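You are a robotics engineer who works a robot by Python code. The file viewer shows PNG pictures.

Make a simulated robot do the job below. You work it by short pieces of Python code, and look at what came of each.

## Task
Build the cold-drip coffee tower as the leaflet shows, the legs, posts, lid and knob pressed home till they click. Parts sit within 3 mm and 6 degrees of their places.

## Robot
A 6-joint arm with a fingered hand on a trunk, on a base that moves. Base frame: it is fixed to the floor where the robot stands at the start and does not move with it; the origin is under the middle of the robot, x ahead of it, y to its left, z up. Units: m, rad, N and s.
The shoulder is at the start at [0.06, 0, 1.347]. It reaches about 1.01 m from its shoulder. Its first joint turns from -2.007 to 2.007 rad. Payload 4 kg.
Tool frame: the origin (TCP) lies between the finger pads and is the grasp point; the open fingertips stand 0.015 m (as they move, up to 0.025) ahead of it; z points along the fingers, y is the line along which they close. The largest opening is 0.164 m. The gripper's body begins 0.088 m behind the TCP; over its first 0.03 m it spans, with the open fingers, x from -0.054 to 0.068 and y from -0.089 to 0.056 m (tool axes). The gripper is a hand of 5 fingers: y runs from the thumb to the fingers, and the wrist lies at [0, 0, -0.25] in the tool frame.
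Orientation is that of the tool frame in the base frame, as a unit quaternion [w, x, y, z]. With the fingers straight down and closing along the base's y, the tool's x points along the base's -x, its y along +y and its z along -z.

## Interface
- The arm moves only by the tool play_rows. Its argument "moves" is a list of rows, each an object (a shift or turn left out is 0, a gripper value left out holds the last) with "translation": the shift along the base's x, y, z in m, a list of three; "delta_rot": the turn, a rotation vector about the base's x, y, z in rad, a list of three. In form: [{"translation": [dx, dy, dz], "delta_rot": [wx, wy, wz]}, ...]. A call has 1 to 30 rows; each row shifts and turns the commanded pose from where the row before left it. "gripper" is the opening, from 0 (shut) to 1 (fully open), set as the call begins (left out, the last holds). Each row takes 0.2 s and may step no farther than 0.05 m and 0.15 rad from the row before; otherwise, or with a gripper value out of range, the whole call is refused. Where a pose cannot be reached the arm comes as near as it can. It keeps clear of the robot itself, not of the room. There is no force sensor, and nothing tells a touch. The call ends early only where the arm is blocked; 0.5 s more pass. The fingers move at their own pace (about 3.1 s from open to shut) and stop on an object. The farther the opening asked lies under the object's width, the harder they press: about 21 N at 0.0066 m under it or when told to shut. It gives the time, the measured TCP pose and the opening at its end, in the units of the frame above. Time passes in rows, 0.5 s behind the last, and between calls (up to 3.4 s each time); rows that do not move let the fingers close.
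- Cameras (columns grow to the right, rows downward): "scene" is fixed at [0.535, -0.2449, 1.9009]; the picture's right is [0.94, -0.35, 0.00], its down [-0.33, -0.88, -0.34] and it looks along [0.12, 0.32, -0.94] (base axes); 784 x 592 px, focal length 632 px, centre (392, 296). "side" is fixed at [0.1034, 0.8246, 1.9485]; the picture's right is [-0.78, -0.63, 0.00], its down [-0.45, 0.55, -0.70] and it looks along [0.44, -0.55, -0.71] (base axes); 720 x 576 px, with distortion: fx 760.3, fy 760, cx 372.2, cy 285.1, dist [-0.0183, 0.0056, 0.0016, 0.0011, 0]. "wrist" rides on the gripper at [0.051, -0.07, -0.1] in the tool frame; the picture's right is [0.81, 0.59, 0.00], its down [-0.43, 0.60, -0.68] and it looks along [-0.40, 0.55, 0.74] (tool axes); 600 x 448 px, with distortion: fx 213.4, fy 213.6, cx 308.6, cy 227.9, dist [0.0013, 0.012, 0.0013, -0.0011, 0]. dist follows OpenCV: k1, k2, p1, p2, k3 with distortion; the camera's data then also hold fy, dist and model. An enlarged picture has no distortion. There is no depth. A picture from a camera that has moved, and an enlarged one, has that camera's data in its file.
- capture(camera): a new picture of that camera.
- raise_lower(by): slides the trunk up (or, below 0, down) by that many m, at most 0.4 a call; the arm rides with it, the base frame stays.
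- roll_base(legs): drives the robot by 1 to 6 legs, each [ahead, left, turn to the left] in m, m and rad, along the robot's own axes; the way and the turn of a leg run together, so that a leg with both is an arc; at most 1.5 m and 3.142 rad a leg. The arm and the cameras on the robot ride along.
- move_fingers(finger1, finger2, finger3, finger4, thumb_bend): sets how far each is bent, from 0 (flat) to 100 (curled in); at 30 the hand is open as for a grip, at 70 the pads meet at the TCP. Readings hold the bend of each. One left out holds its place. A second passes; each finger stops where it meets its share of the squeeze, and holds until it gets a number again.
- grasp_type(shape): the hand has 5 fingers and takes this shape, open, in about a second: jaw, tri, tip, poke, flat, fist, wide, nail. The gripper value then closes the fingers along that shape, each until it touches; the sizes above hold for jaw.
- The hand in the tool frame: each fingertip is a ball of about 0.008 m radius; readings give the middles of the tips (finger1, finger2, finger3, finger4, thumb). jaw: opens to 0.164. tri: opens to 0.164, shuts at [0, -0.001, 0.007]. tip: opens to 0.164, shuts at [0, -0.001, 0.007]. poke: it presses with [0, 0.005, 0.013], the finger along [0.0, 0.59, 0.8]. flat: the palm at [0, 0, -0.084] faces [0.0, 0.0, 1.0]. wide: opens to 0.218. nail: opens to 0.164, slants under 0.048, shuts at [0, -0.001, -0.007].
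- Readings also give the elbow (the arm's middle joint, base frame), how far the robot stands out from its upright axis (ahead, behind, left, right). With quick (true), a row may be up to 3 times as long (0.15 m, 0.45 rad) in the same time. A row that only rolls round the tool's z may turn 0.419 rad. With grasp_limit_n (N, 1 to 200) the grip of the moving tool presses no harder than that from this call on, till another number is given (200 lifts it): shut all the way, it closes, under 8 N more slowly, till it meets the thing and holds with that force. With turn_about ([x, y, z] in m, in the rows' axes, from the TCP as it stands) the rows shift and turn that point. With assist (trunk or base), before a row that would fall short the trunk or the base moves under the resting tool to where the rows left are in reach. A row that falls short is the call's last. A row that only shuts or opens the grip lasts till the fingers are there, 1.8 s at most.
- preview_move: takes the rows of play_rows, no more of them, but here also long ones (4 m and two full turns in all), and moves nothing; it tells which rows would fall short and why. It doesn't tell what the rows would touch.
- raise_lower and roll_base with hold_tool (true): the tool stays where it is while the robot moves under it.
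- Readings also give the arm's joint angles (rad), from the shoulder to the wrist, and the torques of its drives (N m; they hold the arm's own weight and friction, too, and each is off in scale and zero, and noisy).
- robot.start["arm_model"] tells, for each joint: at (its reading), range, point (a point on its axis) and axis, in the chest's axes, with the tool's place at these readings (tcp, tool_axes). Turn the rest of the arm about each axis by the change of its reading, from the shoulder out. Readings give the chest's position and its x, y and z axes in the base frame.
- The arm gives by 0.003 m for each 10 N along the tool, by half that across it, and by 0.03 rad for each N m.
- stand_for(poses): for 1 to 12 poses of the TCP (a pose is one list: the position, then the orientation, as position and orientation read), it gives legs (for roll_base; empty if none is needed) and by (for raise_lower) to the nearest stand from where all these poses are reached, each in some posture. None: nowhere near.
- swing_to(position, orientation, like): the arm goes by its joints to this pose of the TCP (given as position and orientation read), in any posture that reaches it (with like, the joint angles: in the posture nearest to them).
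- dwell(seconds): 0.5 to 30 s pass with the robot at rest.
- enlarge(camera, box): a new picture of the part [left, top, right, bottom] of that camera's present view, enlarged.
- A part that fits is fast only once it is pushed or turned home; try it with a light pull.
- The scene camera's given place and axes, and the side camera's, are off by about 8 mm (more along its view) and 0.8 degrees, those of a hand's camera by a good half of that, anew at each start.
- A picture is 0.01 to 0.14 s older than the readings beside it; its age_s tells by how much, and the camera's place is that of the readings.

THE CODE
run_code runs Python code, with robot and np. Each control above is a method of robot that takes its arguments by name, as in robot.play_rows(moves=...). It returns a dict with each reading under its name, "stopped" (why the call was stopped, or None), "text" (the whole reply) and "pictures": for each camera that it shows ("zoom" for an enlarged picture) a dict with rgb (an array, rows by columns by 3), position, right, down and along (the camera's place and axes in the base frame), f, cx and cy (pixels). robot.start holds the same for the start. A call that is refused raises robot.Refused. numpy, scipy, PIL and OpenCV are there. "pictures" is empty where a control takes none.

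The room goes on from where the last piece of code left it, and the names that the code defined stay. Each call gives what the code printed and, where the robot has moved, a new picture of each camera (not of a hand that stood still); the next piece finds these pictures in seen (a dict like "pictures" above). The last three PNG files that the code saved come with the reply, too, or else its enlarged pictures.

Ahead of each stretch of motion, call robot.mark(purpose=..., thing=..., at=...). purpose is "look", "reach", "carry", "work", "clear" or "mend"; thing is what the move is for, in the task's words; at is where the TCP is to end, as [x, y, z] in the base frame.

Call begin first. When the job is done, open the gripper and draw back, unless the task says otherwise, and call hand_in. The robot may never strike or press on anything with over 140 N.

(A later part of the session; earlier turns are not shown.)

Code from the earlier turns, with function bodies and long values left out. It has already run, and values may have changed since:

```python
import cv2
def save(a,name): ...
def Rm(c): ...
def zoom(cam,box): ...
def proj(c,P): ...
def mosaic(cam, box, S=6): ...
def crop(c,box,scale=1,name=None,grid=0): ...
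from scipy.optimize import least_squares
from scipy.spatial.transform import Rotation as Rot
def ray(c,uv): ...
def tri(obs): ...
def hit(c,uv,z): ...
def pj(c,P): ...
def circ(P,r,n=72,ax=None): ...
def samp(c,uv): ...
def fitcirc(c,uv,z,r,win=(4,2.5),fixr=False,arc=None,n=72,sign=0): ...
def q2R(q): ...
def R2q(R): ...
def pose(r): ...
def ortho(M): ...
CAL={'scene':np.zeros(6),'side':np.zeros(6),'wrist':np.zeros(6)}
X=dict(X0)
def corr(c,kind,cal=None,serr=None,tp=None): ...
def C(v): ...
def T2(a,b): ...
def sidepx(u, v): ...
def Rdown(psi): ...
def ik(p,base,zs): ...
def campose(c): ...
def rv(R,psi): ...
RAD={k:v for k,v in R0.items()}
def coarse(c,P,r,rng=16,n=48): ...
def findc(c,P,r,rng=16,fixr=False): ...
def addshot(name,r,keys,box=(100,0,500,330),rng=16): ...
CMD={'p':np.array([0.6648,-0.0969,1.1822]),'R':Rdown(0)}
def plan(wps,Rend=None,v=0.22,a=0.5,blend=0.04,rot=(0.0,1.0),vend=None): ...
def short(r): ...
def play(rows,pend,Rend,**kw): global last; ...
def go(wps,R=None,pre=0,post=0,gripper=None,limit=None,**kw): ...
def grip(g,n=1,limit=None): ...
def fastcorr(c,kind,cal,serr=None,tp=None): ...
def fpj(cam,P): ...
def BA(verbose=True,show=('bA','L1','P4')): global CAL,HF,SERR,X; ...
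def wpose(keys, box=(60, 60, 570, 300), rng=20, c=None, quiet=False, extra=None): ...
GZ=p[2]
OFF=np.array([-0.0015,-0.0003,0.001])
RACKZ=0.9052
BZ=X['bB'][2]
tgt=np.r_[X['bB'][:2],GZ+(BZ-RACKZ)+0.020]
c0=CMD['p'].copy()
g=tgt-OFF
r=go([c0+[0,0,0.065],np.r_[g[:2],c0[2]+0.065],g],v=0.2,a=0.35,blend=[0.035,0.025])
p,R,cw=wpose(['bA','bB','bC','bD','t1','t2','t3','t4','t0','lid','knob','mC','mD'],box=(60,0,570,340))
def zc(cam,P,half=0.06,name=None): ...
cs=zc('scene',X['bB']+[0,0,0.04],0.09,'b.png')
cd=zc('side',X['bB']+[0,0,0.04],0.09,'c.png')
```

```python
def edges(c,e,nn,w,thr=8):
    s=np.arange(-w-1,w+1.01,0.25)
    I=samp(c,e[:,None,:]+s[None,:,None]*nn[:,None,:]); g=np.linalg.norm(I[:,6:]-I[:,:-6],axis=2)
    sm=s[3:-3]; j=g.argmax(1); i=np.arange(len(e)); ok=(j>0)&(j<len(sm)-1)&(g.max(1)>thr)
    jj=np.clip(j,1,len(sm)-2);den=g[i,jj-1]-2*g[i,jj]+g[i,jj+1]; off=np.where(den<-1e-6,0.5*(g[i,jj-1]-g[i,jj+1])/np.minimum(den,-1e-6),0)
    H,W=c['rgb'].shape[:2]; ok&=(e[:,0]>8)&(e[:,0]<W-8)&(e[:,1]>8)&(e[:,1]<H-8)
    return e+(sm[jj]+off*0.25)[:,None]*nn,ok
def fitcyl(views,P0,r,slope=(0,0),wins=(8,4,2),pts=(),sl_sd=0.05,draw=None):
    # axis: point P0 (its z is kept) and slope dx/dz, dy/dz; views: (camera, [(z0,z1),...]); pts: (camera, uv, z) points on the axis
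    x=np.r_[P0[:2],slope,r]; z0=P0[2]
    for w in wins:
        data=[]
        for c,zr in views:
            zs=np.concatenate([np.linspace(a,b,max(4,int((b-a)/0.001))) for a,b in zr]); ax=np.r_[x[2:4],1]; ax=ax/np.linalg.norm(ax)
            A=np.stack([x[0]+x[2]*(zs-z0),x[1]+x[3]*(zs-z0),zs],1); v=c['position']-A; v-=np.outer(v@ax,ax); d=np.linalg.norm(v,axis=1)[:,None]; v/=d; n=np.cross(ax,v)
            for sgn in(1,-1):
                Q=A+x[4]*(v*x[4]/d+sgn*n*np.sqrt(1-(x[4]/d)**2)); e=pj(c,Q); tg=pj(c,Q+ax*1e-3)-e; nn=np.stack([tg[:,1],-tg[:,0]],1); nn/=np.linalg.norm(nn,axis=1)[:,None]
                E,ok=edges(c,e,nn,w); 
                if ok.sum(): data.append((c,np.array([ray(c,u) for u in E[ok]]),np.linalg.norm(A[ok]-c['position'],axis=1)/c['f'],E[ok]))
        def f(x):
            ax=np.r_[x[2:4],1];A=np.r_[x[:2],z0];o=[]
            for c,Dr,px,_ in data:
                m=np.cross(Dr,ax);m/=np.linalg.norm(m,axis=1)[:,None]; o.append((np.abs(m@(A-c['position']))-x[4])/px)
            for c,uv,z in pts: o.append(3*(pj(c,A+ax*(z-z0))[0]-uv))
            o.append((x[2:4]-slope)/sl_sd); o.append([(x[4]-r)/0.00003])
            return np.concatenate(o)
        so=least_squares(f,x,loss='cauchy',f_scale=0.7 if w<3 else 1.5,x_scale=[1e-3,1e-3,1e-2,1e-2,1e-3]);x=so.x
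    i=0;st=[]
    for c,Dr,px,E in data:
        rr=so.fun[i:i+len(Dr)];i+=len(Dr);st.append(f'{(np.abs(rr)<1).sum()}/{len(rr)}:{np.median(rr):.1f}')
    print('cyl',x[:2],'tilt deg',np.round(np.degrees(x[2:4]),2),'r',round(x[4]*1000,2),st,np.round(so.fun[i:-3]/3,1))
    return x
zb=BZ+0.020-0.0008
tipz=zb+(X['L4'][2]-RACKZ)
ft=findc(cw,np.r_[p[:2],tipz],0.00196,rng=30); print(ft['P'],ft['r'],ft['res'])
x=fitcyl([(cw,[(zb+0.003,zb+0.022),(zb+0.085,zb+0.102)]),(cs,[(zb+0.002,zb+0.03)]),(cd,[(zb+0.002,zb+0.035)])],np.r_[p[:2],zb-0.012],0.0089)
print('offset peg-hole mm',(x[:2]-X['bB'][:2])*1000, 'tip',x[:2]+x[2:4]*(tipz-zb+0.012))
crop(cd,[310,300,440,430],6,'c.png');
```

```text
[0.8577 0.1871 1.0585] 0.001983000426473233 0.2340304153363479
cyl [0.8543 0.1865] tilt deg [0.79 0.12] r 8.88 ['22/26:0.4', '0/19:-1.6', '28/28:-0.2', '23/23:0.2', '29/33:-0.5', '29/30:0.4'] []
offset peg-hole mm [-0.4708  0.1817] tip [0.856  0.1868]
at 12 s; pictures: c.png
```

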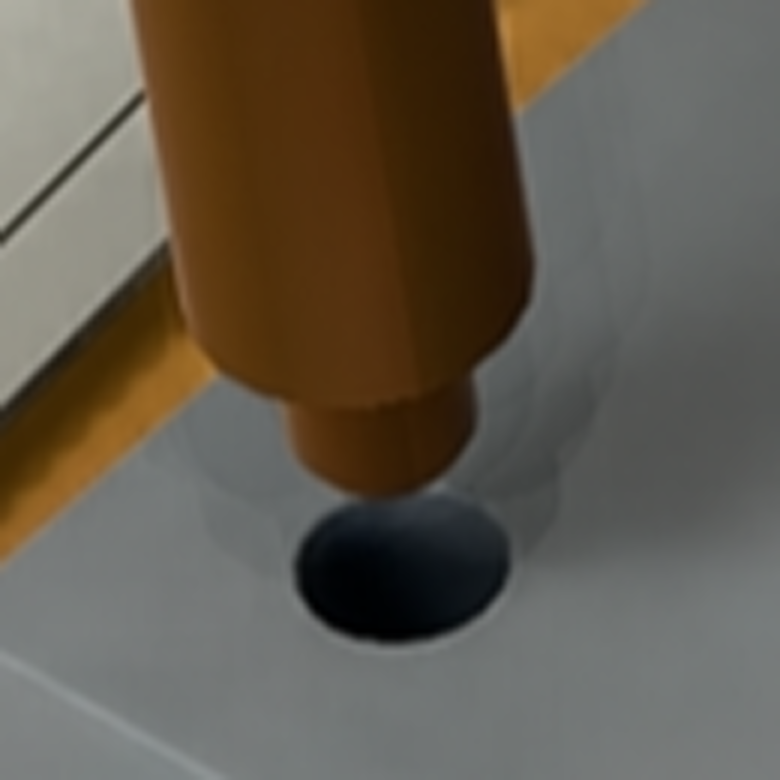

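```python
def tiltfix(slope): # rotation that makes the axis vertical
    return Rot.from_rotvec([slope[1],-slope[0],0]).as_matrix()
def correct(x,zref,target,p,dz,k=1.0):
    dR=tiltfix(x[2:4]*k); B=np.r_[x[:2],zref]
    Bn=p+dR@(B-p); d=np.r_[target[:2]-Bn[:2],dz]
    return CMD['p']+d,dR@CMD['R']
g,Rn=correct(x,zb-0.012,X['bB'],p,-0.006,0.8)
print(g-CMD['p'])
r=go([g],Rn,v=0.03)
def meas_leg(hole,zoff,keys,rad=0.0089,L=0.105,wb=(60,0,570,340)):
    global p,R,cw,cs,cd,zb
    p,R,cw=wpose(keys,box=wb)
    zb=p[2]-zoff
    cs=zc('scene',np.r_[hole[:2],zb+0.02],0.05); cd=zc('side',np.r_[hole[:2],zb+0.02],0.05)
    x=fitcyl([(cw,[(zb+0.003,zb+0.022),(zb+L-0.02,zb+L-0.003)]),(cs,[(zb+0.002,zb+0.03)]),(cd,[(zb+0.002,zb+0.035)])],np.r_[p[:2],zb-0.011],rad)
    print('peg-hole mm',np.round((x[:2]-hole[:2])*1000,2),'shoulder over top mm',round((zb-hole[2])*1000,2))
    return x
def trio(P,name='a.png',h=0.022,cams=None):
    ims=[]
    for c in (cams or (cw,cs,cd)):
        uv=pj(c,P)[0]; hh=h*c['f']/np.linalg.norm(P-c['position']); s=300/hh
        ims.append(cv2.warpAffine(c['rgb'],np.array([[s,0,300-s*uv[0]],[0,s,300-s*uv[1]]]),(600,600),flags=cv2.INTER_CUBIC))
    save(np.hstack(ims),name)
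BK=['bA','bB','bC','bD','t1','t2','t3','t4','t0','lid','knob','mC','mD']
ZOFF=GZ-RACKZ
x=meas_leg(X['bB'],ZOFF,[k for k in BK if k!='bB']); trio(X['bB']+[0,0,0.005])
```

```text
[-0.0005 -0.0003 -0.006 ]
t=12.7 stop=None pos=[0.854  0.1857 1.0131] read-cmd(mm)=[-1.8 -0.6  0.9] rot=[-0.02  0.31 -0.18] gap=0.0109 bend=[68.0, 67.0, 67.0, 68.0, 68.0] chestz=1.3467
wpose [0.854  0.1857 1.0132] true-cmd [-1.79 -0.57  1.02] rot [ 0.02  0.28 -0.15] sd [0.16 0.18 0.13] res {'bC': 0.5, 'bD': 0.1, 't2': 0.1, 't3': 0.2}
cyl [0.855 0.186] tilt deg [0.05 0.08] r 8.83 ['25/29:-0.4', '19/19:0.1', '25/26:0.3', '25/25:-0.1', '22/32:0.9', '26/31:-0.5'] []
peg-hole mm [ 0.2  -0.29] shoulder over top mm 14.02
at 13 s; pictures: scene, wrist, side, a.png
```

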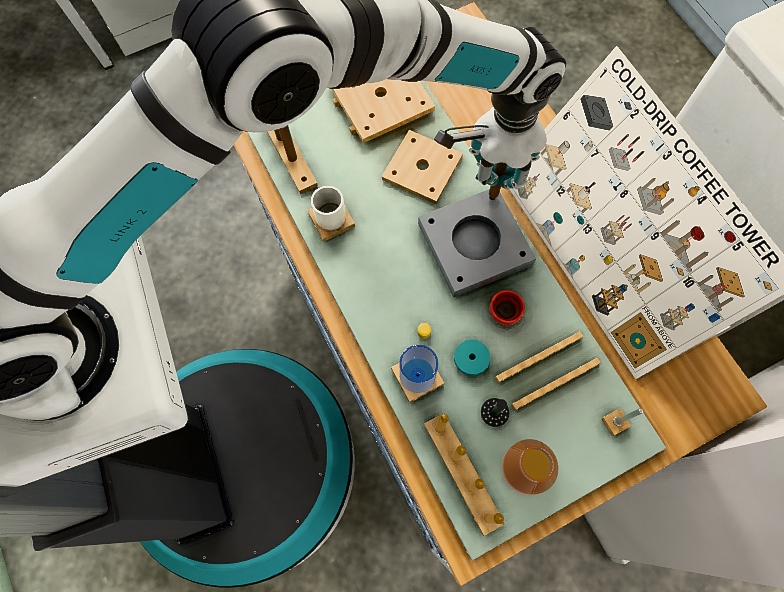

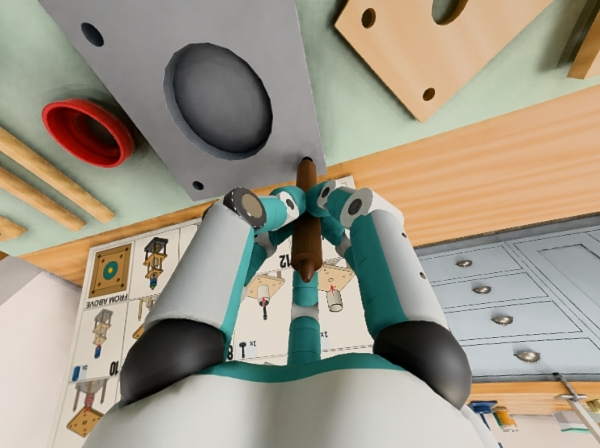

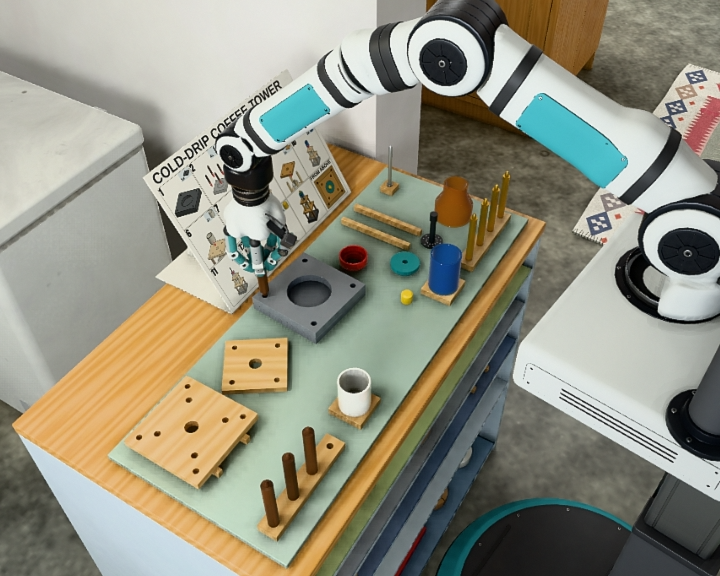

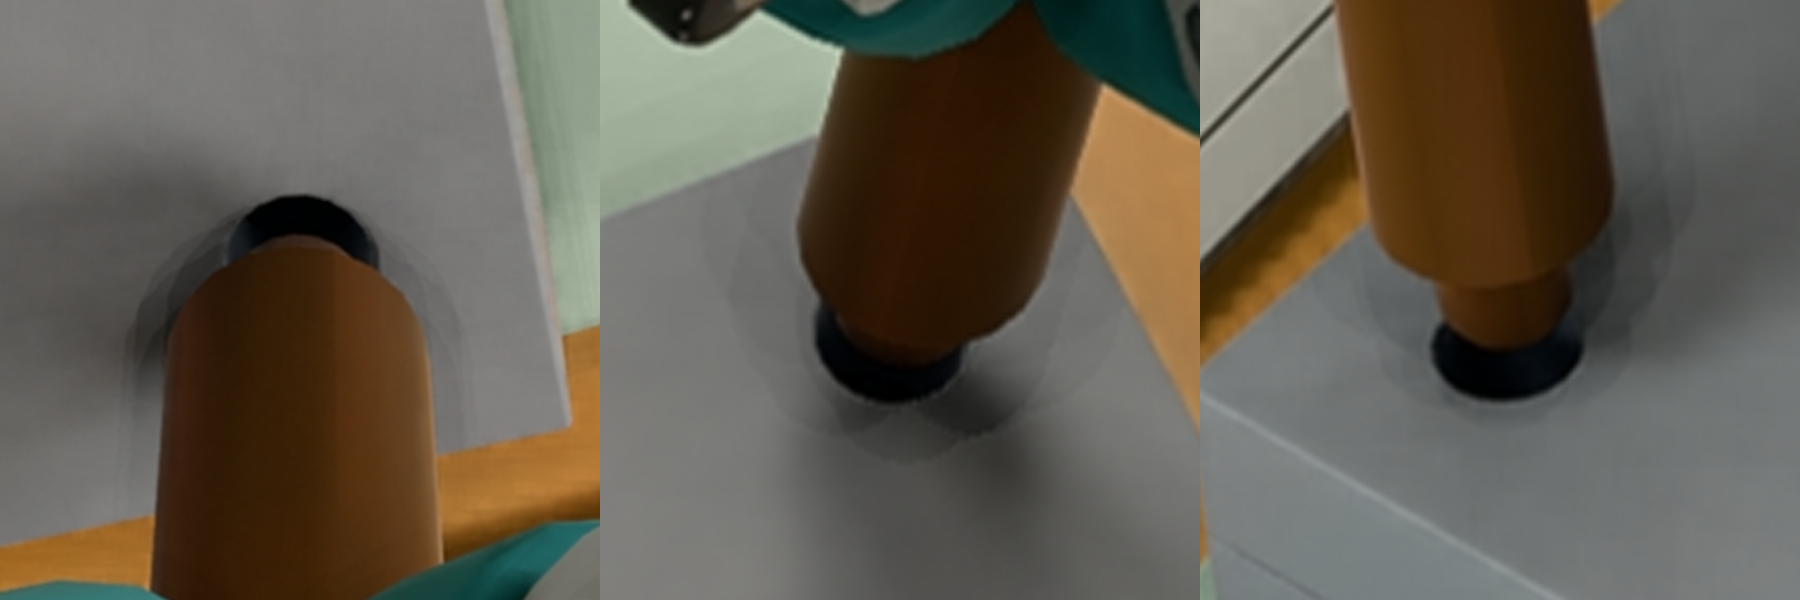

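```python
robot.mark(purpose='work',thing='leg',at=[float(X['bB'][0]),float(X['bB'][1]),float(BZ+ZOFF)])
t0=np.array(last['joint torques'])
r=go([CMD['p']+[-0.0001,0.0002,-0.015]],v=0.025)
print(t0,r['joint torques'])
x=meas_leg(X['bB'],ZOFF,[k for k in BK if k!='bB']); trio(X['bB']+[0,0,0.005])
def tipz_w(cw,x,zref,zg,rng=40):
    # height of the top tip along the fitted axis, from the wrist picture
    A=lambda z:np.r_[x[:2]+x[2:4]*(z-zref),z]
    f=findc(cw,A(zg),0.00196,rng=rng)
    if f is None: return None
    so=least_squares(lambda z:pj(cw,A(z[0]))[0]-f['uv'],[zg],x_scale=1e-3)
    return so.x[0],f['uv'],f['r'],f['res']
print(tipz_w(cw,x,zb-0.011,zb+0.1162), 'tip when seated',BZ+0.1162, 'earlier uv',ft['uv'])
```

```text
t=14.0 stop=None pos=[0.8544 0.1847 0.9978] read-cmd(mm)=[-1.3 -1.8  0.6] rot=[-0.02  0.31 -0.18] gap=0.0109 bend=[68.0, 67.0, 67.0, 68.0, 68.0] chestz=1.3467
[ -0.7  -35.29   0.33  -9.    -0.11  -0.02   0.14] [-1.03, -34.53, 0.23, -8.46, 0.16, 0.04, 0.07]
wpose [0.8535 0.1856 0.9984] true-cmd [-2.16 -0.85  1.29] rot [ 0.03  0.23 -0.15] sd [0.14 0.16 0.12] res {'bC': 0.5, 'bD': 0.2, 't2': 0.2, 't3': 0.2}
cyl [0.8548 0.1863] tilt deg [-0.22 -0.26] r 8.82 ['22/25:0.1', '15/19:-0.3', '24/25:0.0', '25/25:0.2', '33/33:-0.2', '26/32:-0.1'] []
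peg-hole mm [ 0.05 -0.05] shoulder over top mm -0.71
(np.float64(1.0396190913306076), array([1475.2272, 1682.6153]), np.float64(0.0019949732543632515), np.float64(0.10641012376967493)) tip when seated 1.0393371747259068 earlier uv [1477.3261 1682.3442]
at 14 s; pictures: scene, wrist, side, a.png
```

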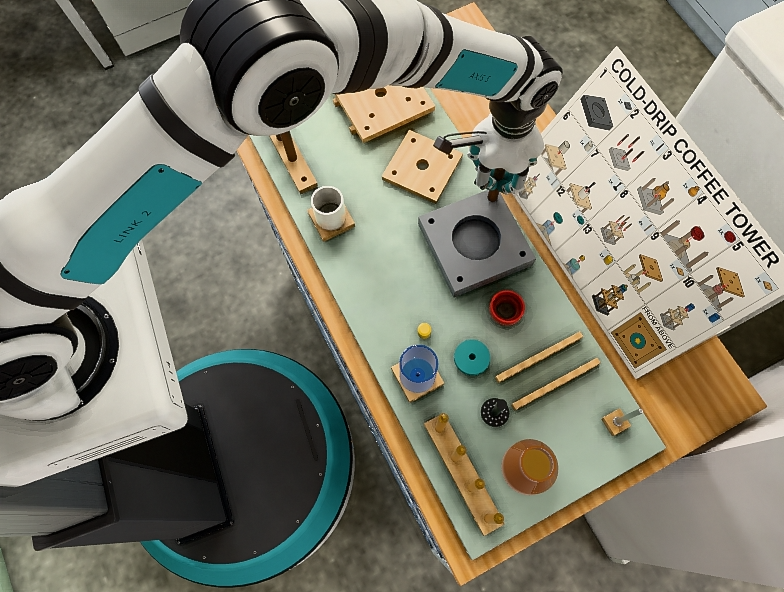

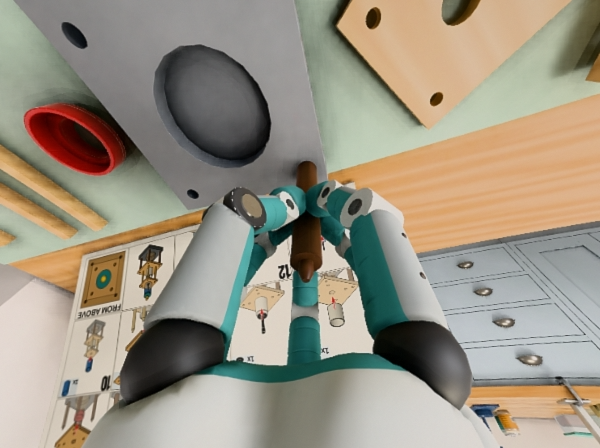

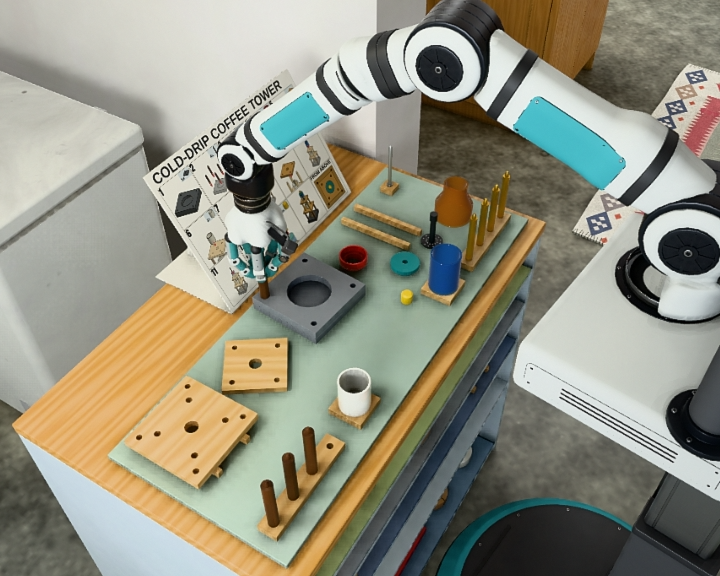

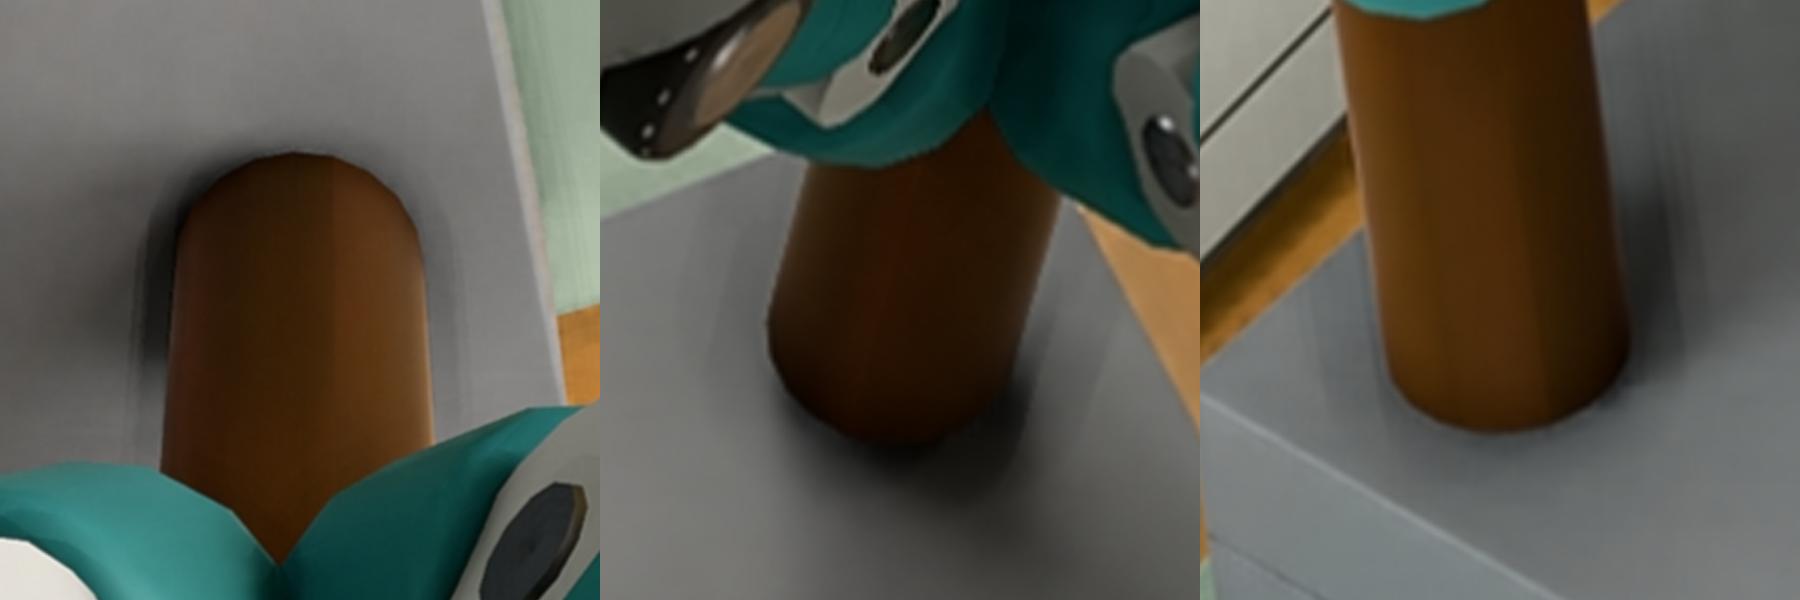

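```python
ZSEAT=CMD['p'][2]
r=go([CMD['p']+[0,0,-0.008]],v=0.02,post=1)
print(r['joint torques'],r['fingertips'])
x=meas_leg(X['bB'],ZOFF,[k for k in BK if k!='bB']); trio(X['bB']+[0,0,0.005])
print(tipz_w(cw,x,zb-0.011,BZ+0.1162), 'tip when seated',BZ+0.1162)
```

```text
t=15.0 stop=None pos=[0.8532 0.1861 0.9969] read-cmd(mm)=[-2.5 -0.4  7.7] rot=[ 0.02  0.16 -0.18] gap=0.0112 bend=[68.0, 67.0, 67.0, 68.0, 68.0] chestz=1.3469
[-1.87, -23.34, 0.34, -5.0, 0.27, -0.51, 0.08] [[0.0126, -0.0033, 0.0063], [0.0074, 0.0119, 0.0048], [-0.009, 0.0119, 0.0059], [-0.0129, -0.0043, 0.0065], [0.0001, -0.0122, 0.0062]]
wpose [0.8535 0.1858 0.9975] true-cmd [-2.18 -0.73  8.34] rot [ 0.05  0.07 -0.12] sd [0.13 0.15 0.12] res {'bC': 0.4, 'bD': 0.1, 't2': 0.1, 't3': 0.2}
cyl [0.8548 0.1863] tilt deg [-0.06 -0.35] r 8.84 ['22/26:0.2', '15/19:-0.2', '25/25:-0.1', '25/25:0.1', '33/33:-0.3', '26/32:-0.1'] []
peg-hole mm [ 0.04 -0.01] shoulder over top mm -1.66
(np.float64(1.0394454631187455), array([1474.7284, 1694.0261]), np.float64(0.0019730248811286755), np.float64(0.08775302041966568)) tip when seated 1.0393371747259068
at 15 s; pictures: scene, wrist, side, a.png
```

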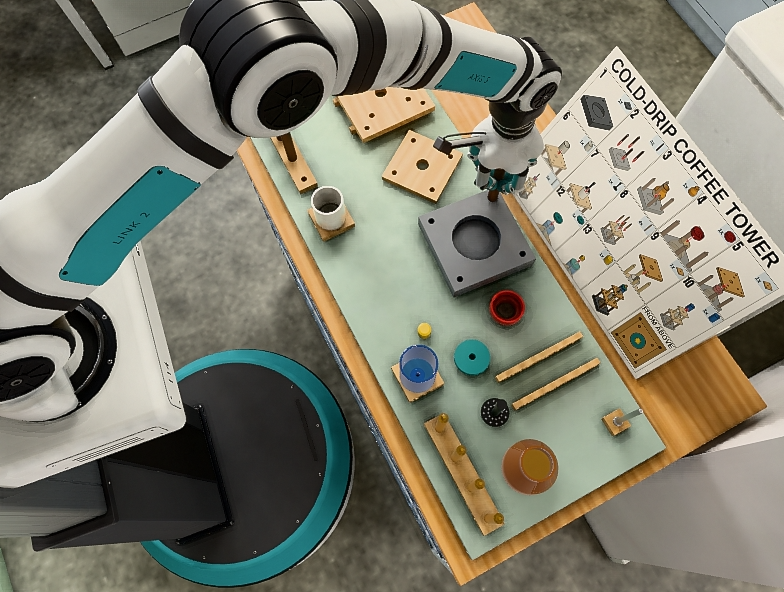

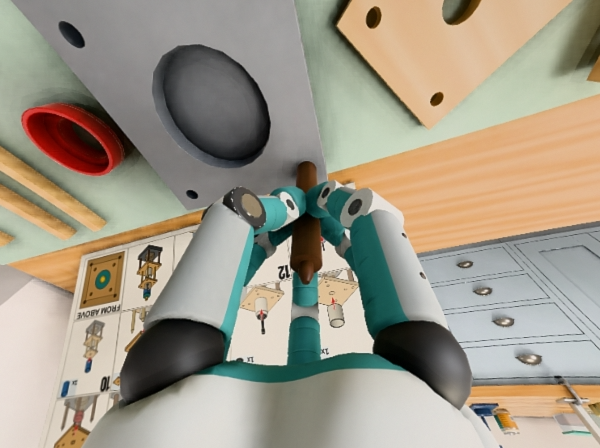

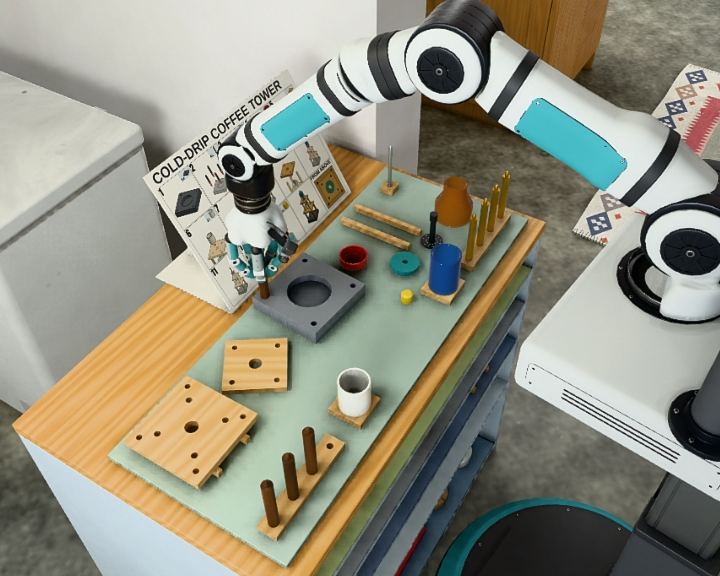

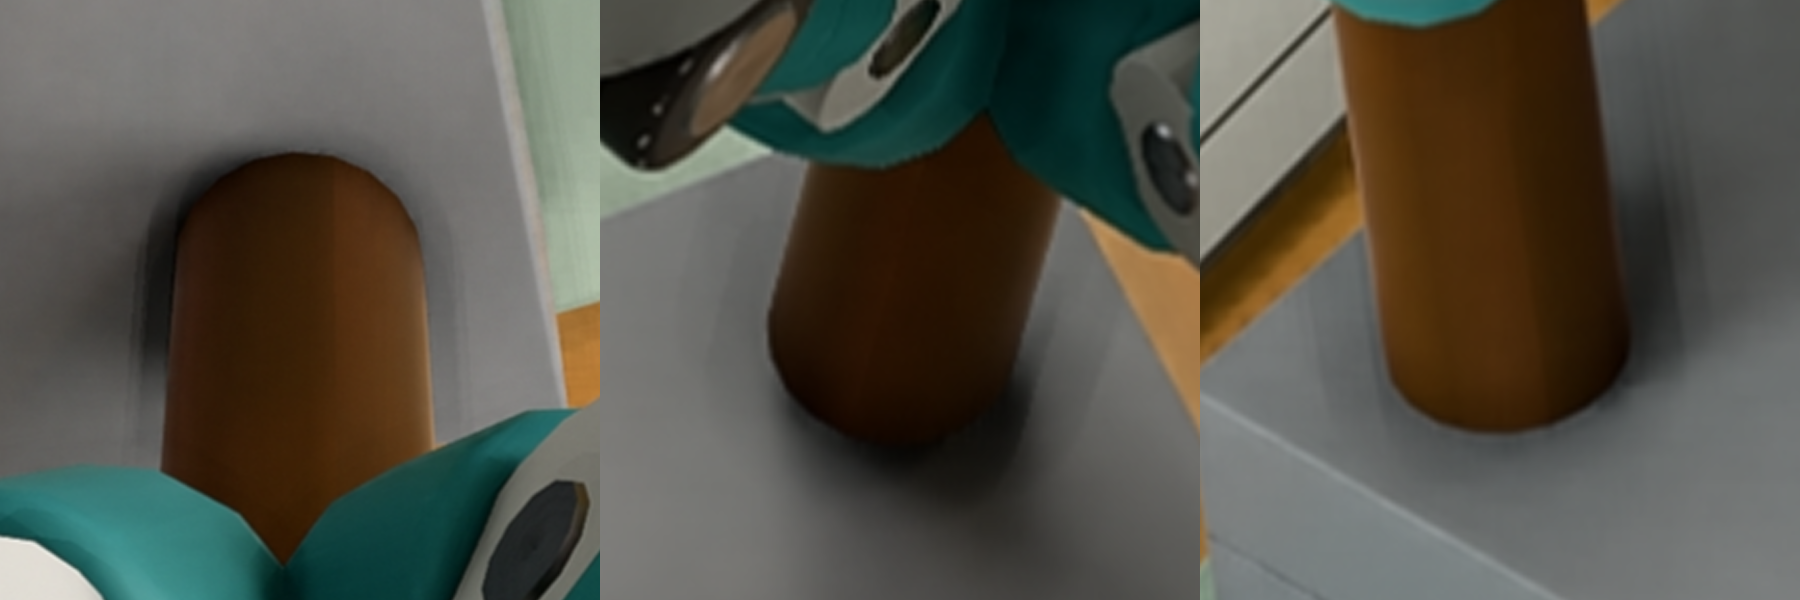

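```python
cd_seat=cd; cs_seat=cs
r=go([np.r_[CMD['p'][:2],ZSEAT+0.002]],v=0.025)
print(r['joint torques'],r['fingertips'])
x=meas_leg(X['bB'],ZOFF,[k for k in BK if k!='bB']); trio(X['bB']+[0,0,0.005])
print(tipz_w(cw,x,zb-0.011,BZ+0.1162), 'tip when seated',BZ+0.1162)
def rim(c,P,r,w=6):
    # height of the lower rim of a cylinder, seen on the camera's side
    v=c['position']-P;a0=np.arctan2(v[1],v[0]);t=a0+np.linspace(-0.9,0.9,25)
    Q=P+r*np.stack([np.cos(t),np.sin(t),0*t],1);e=pj(c,Q);u=pj(c,Q+[0,0,1e-3])-e;k=np.linalg.norm(u,axis=1);nn=u/k[:,None]
    E,ok=edges(c,e,nn,w); return round(float(np.median((((E-e)*nn).sum(1)/k)[ok])),2)
print('rim rise mm: seated',rim(cd_seat,X['bB'],0.0089),'now',rim(cd,X['bB'],0.0089))
```

```text
t=15.8 stop=None pos=[0.8548 0.1851 0.9978] read-cmd(mm)=[-0.9 -1.4 -1.4] rot=[-0.06  0.47 -0.18] gap=0.0112 bend=[68.0, 67.0, 67.0, 68.0, 68.0] chestz=1.3478
[-0.02, -38.89, 0.22, -10.31, -0.07, -0.32, 0.07] [[0.0126, -0.0046, 0.0065], [0.0074, 0.0119, 0.0048], [-0.009, 0.0119, 0.0059], [-0.0129, -0.0043, 0.0065], [0.0001, -0.0122, 0.0062]]
wpose [0.8536 0.1857 0.998 ] true-cmd [-2.1  -0.83 -1.1 ] rot [-0.    0.41 -0.13] sd [0.13 0.16 0.12] res {'bC': 0.3, 'bD': 0.2, 't2': 0.2, 't3': 0.4}
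cyl [0.8548 0.1863] tilt deg [-0.1  -0.35] r 8.83 ['21/25:0.1', '15/19:-0.3', '25/25:0.0', '25/25:0.2', '33/33:-0.2', '27/32:-0.1'] []
peg-hole mm [ 0.06 -0.01] shoulder over top mm -1.1
(np.float64(1.039523192936932), array([1474.14  , 1686.6663]), np.float64(0.001971073974814919), np.float64(0.07704350564695954)) tip when seated 1.0393371747259068
rim rise mm: seated 0.33 now 0.34
at 16 s; pictures: scene, wrist, side, a.png
```

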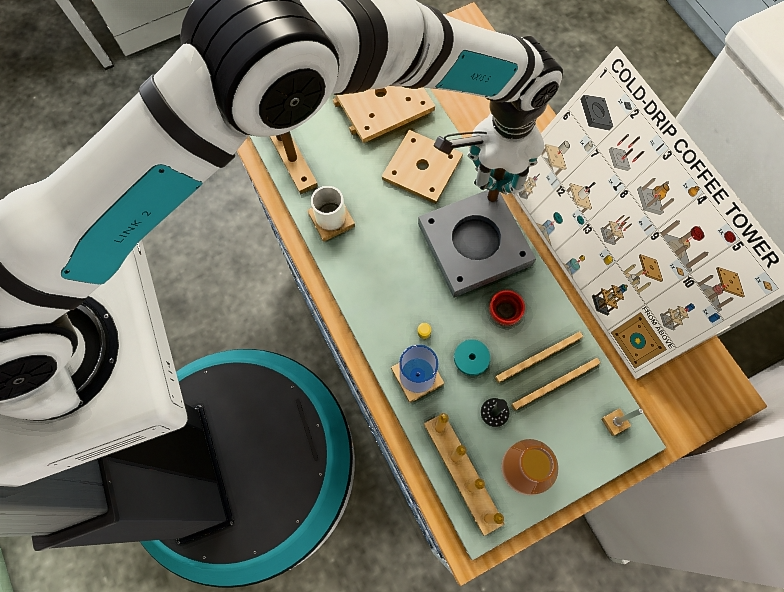

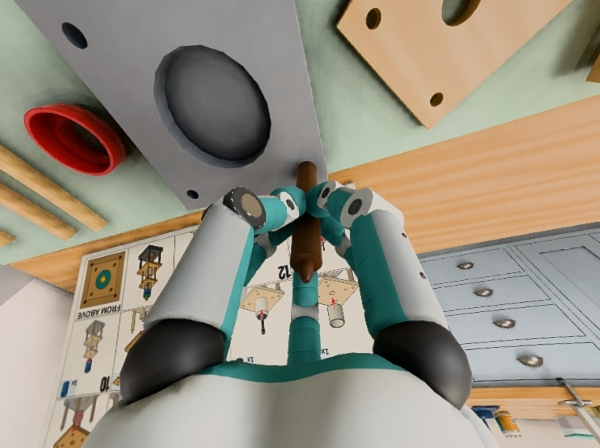

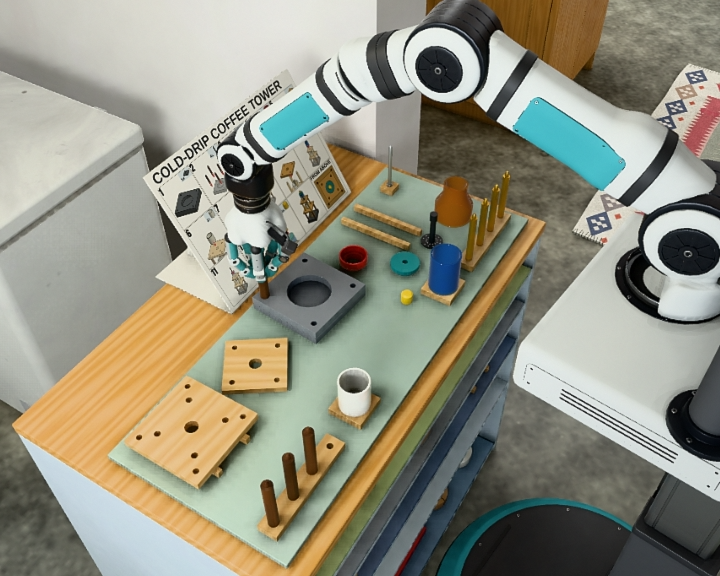

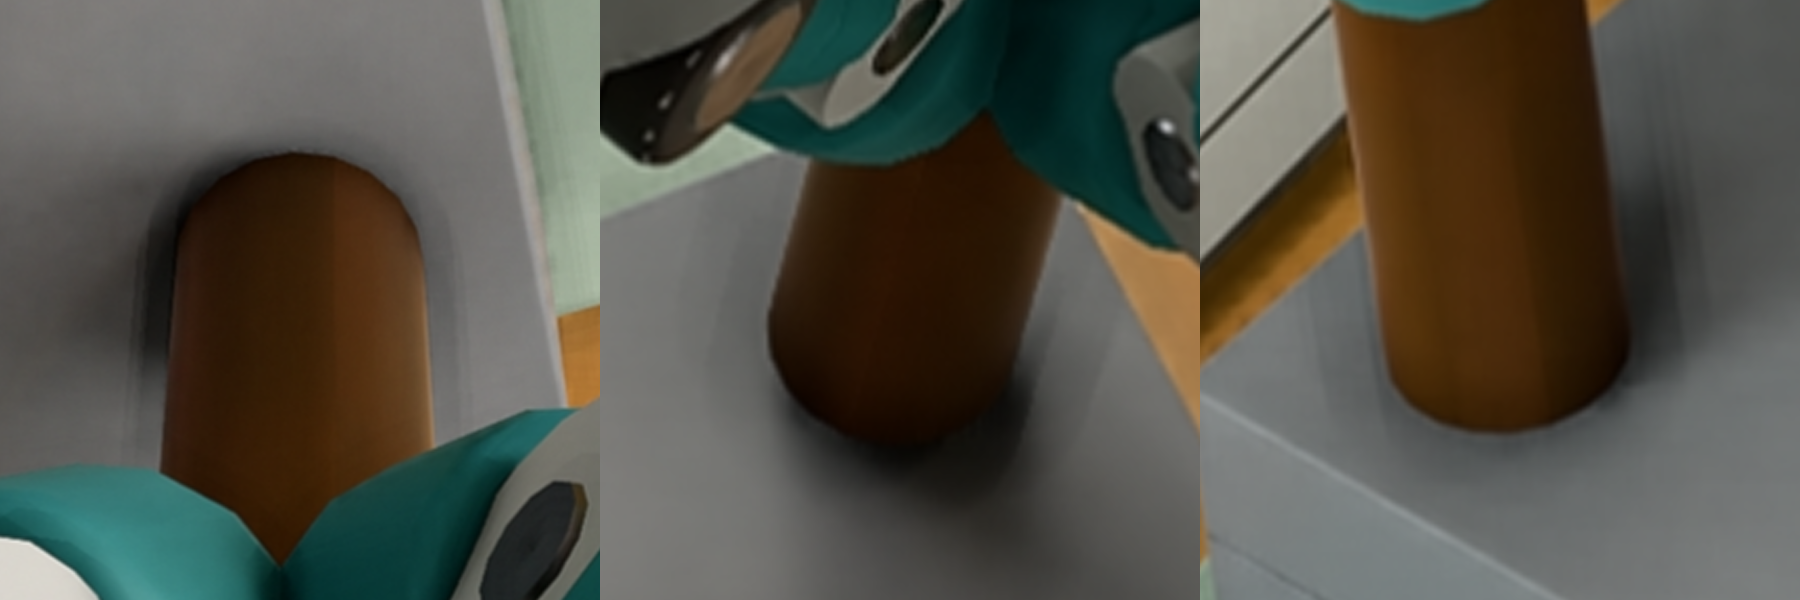

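```python
r=go([np.r_[CMD['p'][:2],ZSEAT+0.0037]],v=0.025)
print(r['joint torques'])
x=meas_leg(X['bB'],ZOFF,[k for k in BK if k!='bB'])
print('rim rise mm: seated',rim(cd_seat,X['bB'],0.0089),'now',rim(cd,X['bB'],0.0089))
cb=zc('side',X['bA']/2+X['bC']/2,0.11)
for k in('bA','bC','bD'):
    f=findc(cb,X[k],RAD[k],6);print(k,np.round(f['d'],2))
trio(X['bB']+[0,0,0.0],h=0.035)
```

```text
t=16.6 stop=None pos=[0.8556 0.1848 1.0022] read-cmd(mm)=[-0.1 -1.7  1.3] rot=[-0.02  0.31 -0.18] gap=0.0112 bend=[68.0, 67.0, 67.0, 68.0, 68.0] chestz=1.3481
[0.21, -34.81, 0.16, -9.17, -0.1, 0.03, 0.1]
wpose [0.8548 0.1858 1.0029] true-cmd [-0.85 -0.66  2.02] rot [-0.01  0.31 -0.14] sd [0.14 0.17 0.12] res {'bC': 0.3, 'bD': 0.1, 't2': 0.3, 't3': 0.3}
cyl [0.8552 0.1862] tilt deg [ 0.7  -0.24] r 8.83 ['21/26:0.2', '18/19:-0.1', '26/27:-0.1', '24/26:0.0', '33/33:-0.1', '29/32:0.1'] []
peg-hole mm [ 0.4  -0.11] shoulder over top mm 3.72
rim rise mm: seated 0.33 now 1.1
bA [ 0.01 -0.  ]
bC [ 0.25 -0.16]
bD [ 0.   -0.09]
at 17 s; pictures: scene, wrist, side, a.png
```

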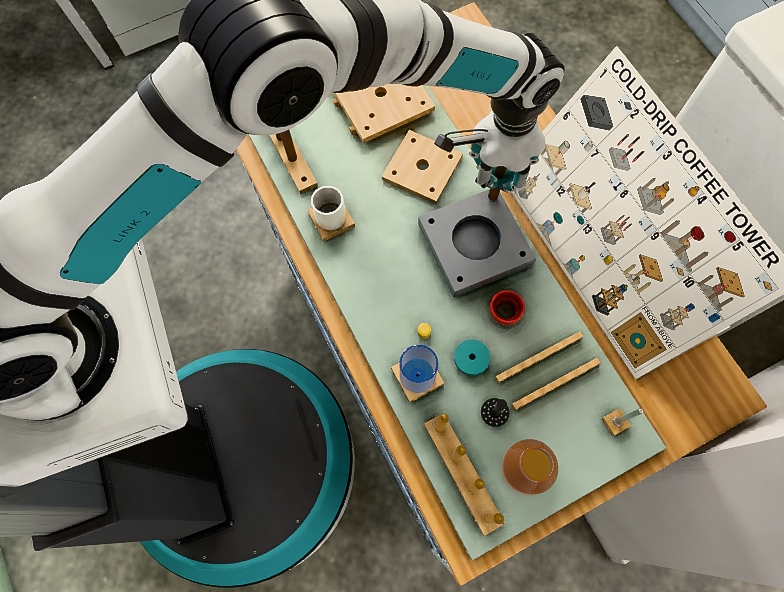

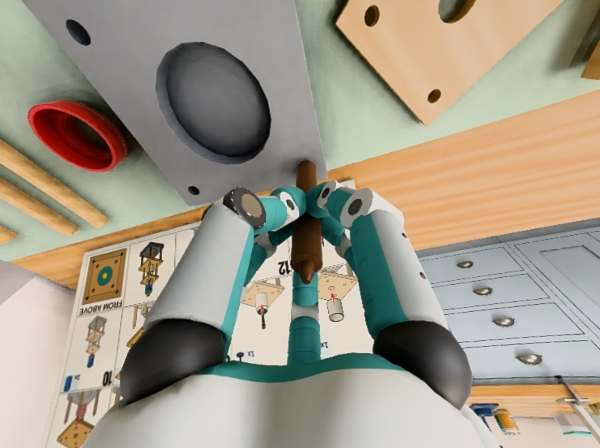

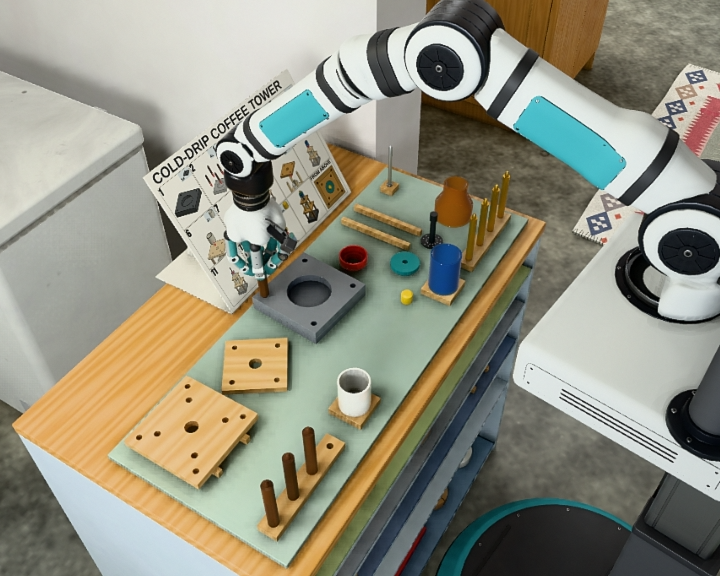

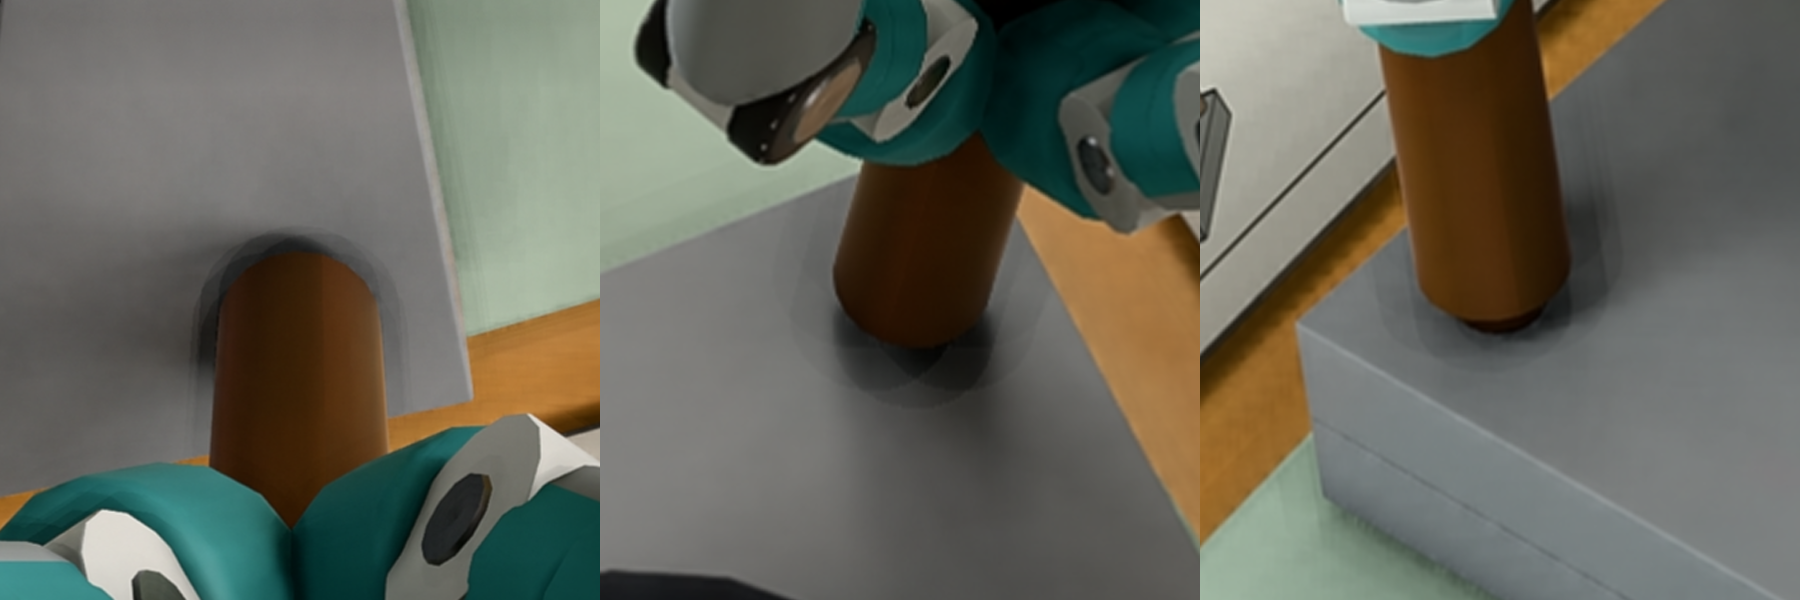

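```python
robot.mark(purpose='mend',thing='leg',at=[float(X['bB'][0]),float(X['bB'][1]),float(BZ+ZOFF)])
ZOFF=0.998-BZ
r=go([CMD['p']+[0,0,0.010]],v=0.04)
print(r['joint torques'])
x=meas_leg(X['bB'],ZOFF,[k for k in BK if k!='bB']); trio(X['bB']+[0,0,0.005])
```

```text
t=17.3 stop=None pos=[0.8542 0.1851 1.0125] read-cmd(mm)=[-1.5 -1.4  1.6] rot=[-0.02  0.31 -0.18] gap=0.0112 bend=[68.0, 67.0, 67.0, 68.0, 68.0] chestz=1.3481
[-0.28, -35.06, 0.32, -8.7, -0.05, 0.09, 0.1]
wpose [0.8541 0.186  1.0128] true-cmd [-1.53 -0.52  2.  ] rot [ 0.02  0.26 -0.14] sd [0.15 0.18 0.12] res {'bC': 0.3, 'bD': 0.1, 't2': 0.2, 't3': 0.2}
cyl [0.8552 0.1862] tilt deg [0.2  0.06] r 8.82 ['24/28:-0.2', '18/19:-0.1', '24/24:0.1', '24/24:0.1', '32/33:0.2', '26/32:0.1'] []
peg-hole mm [ 0.42 -0.1 ] shoulder over top mm 14.85
at 17 s; pictures: scene, wrist, side, a.png
```

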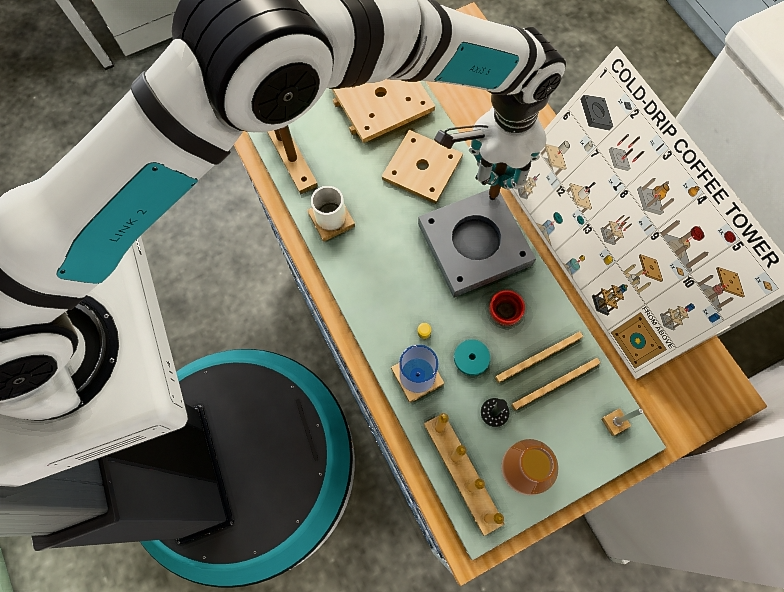

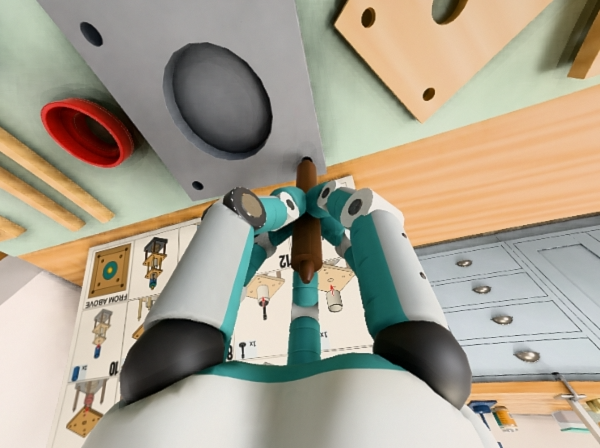

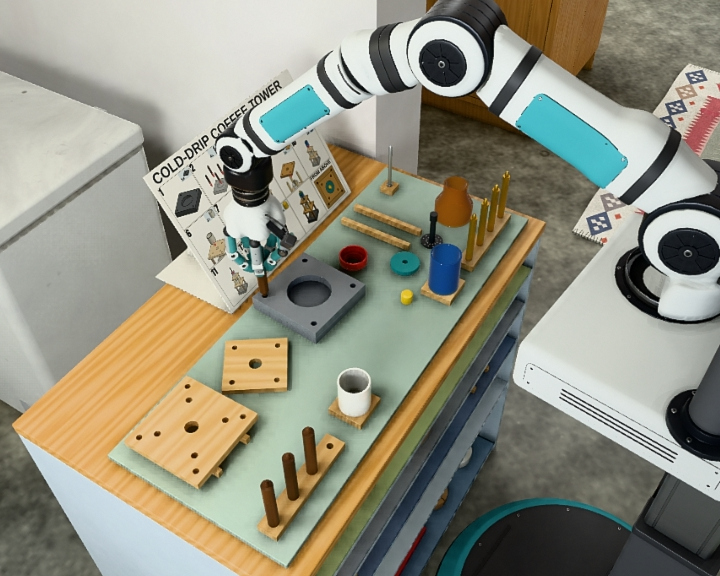

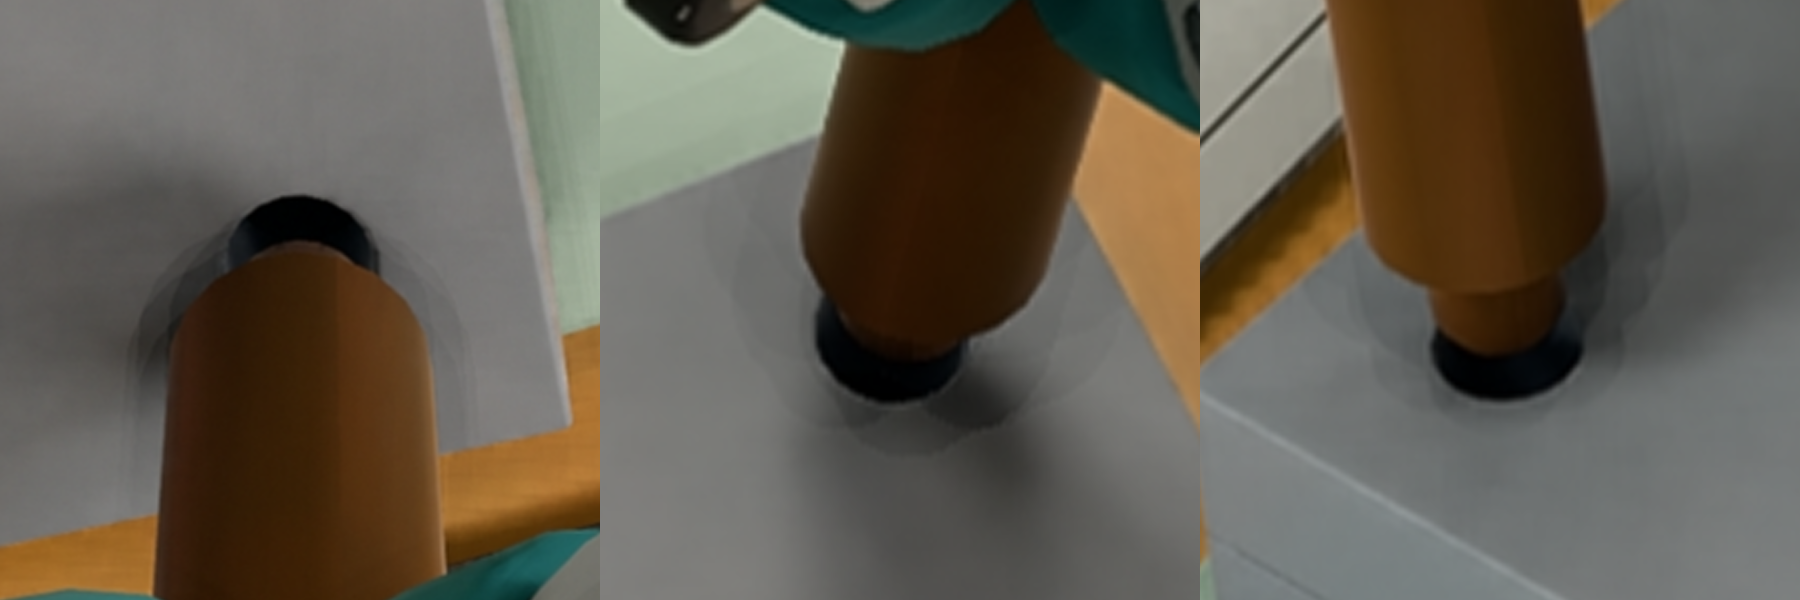

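```python
def fz(r,r0):
    # vertical force on the tool (up = pressing) from the change of shoulder and elbow torques
    p=np.array(r['position']);sh=np.array(r['chest position'])+[0.0586,0,0];el=np.array(r['elbow'])
    a=np.array([np.linalg.norm((p-sh)[:2]),np.linalg.norm((p-el)[:2])]);d=(np.array(r['joint torques'])-np.array(r0['joint torques']))[[1,3]]
    return np.round(d/a,1)
rfree=last
ZSEAT=CMD['p'][2]-(zb-BZ)
r=go([np.r_[CMD['p'][:2]+[-0.0001,0.0001],ZSEAT-0.009]],v=0.025,post=1); print('press N',fz(r,rfree))
cd_seat=zc('side',X['bB']+[0,0,0.02],0.05)
r=go([np.r_[CMD['p'][:2],ZSEAT+0.0003]],v=0.025); print('pull N',fz(r,rfree))
x=meas_leg(X['bB'],ZOFF,[k for k in BK if k!='bB'])
print('rim rise mm: seated',rim(cd_seat,X['bB'],0.0089),'now',rim(cd,X['bB'],0.0089))
```

```text
t=18.8 stop=None pos=[0.854  0.1843 0.9978] read-cmd(mm)=[-1.6 -2.3 10.8] rot=[ 0.02  0.16 -0.18] gap=0.0116 bend=[68.0, 67.0, 67.0, 68.0, 67.0] chestz=1.3469
press N [21.2 12.1]
t=19.6 stop=None pos=[0.8542 0.1845 0.9983] read-cmd(mm)=[-1.4 -2.1  2. ] rot=[ 0.04  0.41 -0.18] gap=0.0127 bend=[68.0, 67.0, 67.0, 68.0, 67.0] chestz=1.3463
pull N [ 0.3 -1.1]
wpose [0.8539 0.1858 0.9977] true-cmd [-1.63 -0.83  1.4 ] rot [ 0.03  0.38 -0.18] sd [0.13 0.16 0.12] res {'bC': 0.5, 'bD': 0.2, 't2': 0.0, 't3': 0.2}
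cyl [0.855 0.186] tilt deg [-0.49  0.22] r 8.83 ['26/31:0.0', '30/36:-0.0', '23/24:-0.1', '25/25:0.1', '31/33:-0.2', '26/33:0.1'] []
peg-hole mm [ 0.26 -0.3 ] shoulder over top mm -0.29
rim rise mm: seated 0.37 now 0.38
at 20 s; pictures: scene, wrist, side, 634_zoom.png, 635_zoom.png, 636_zoom.png
```

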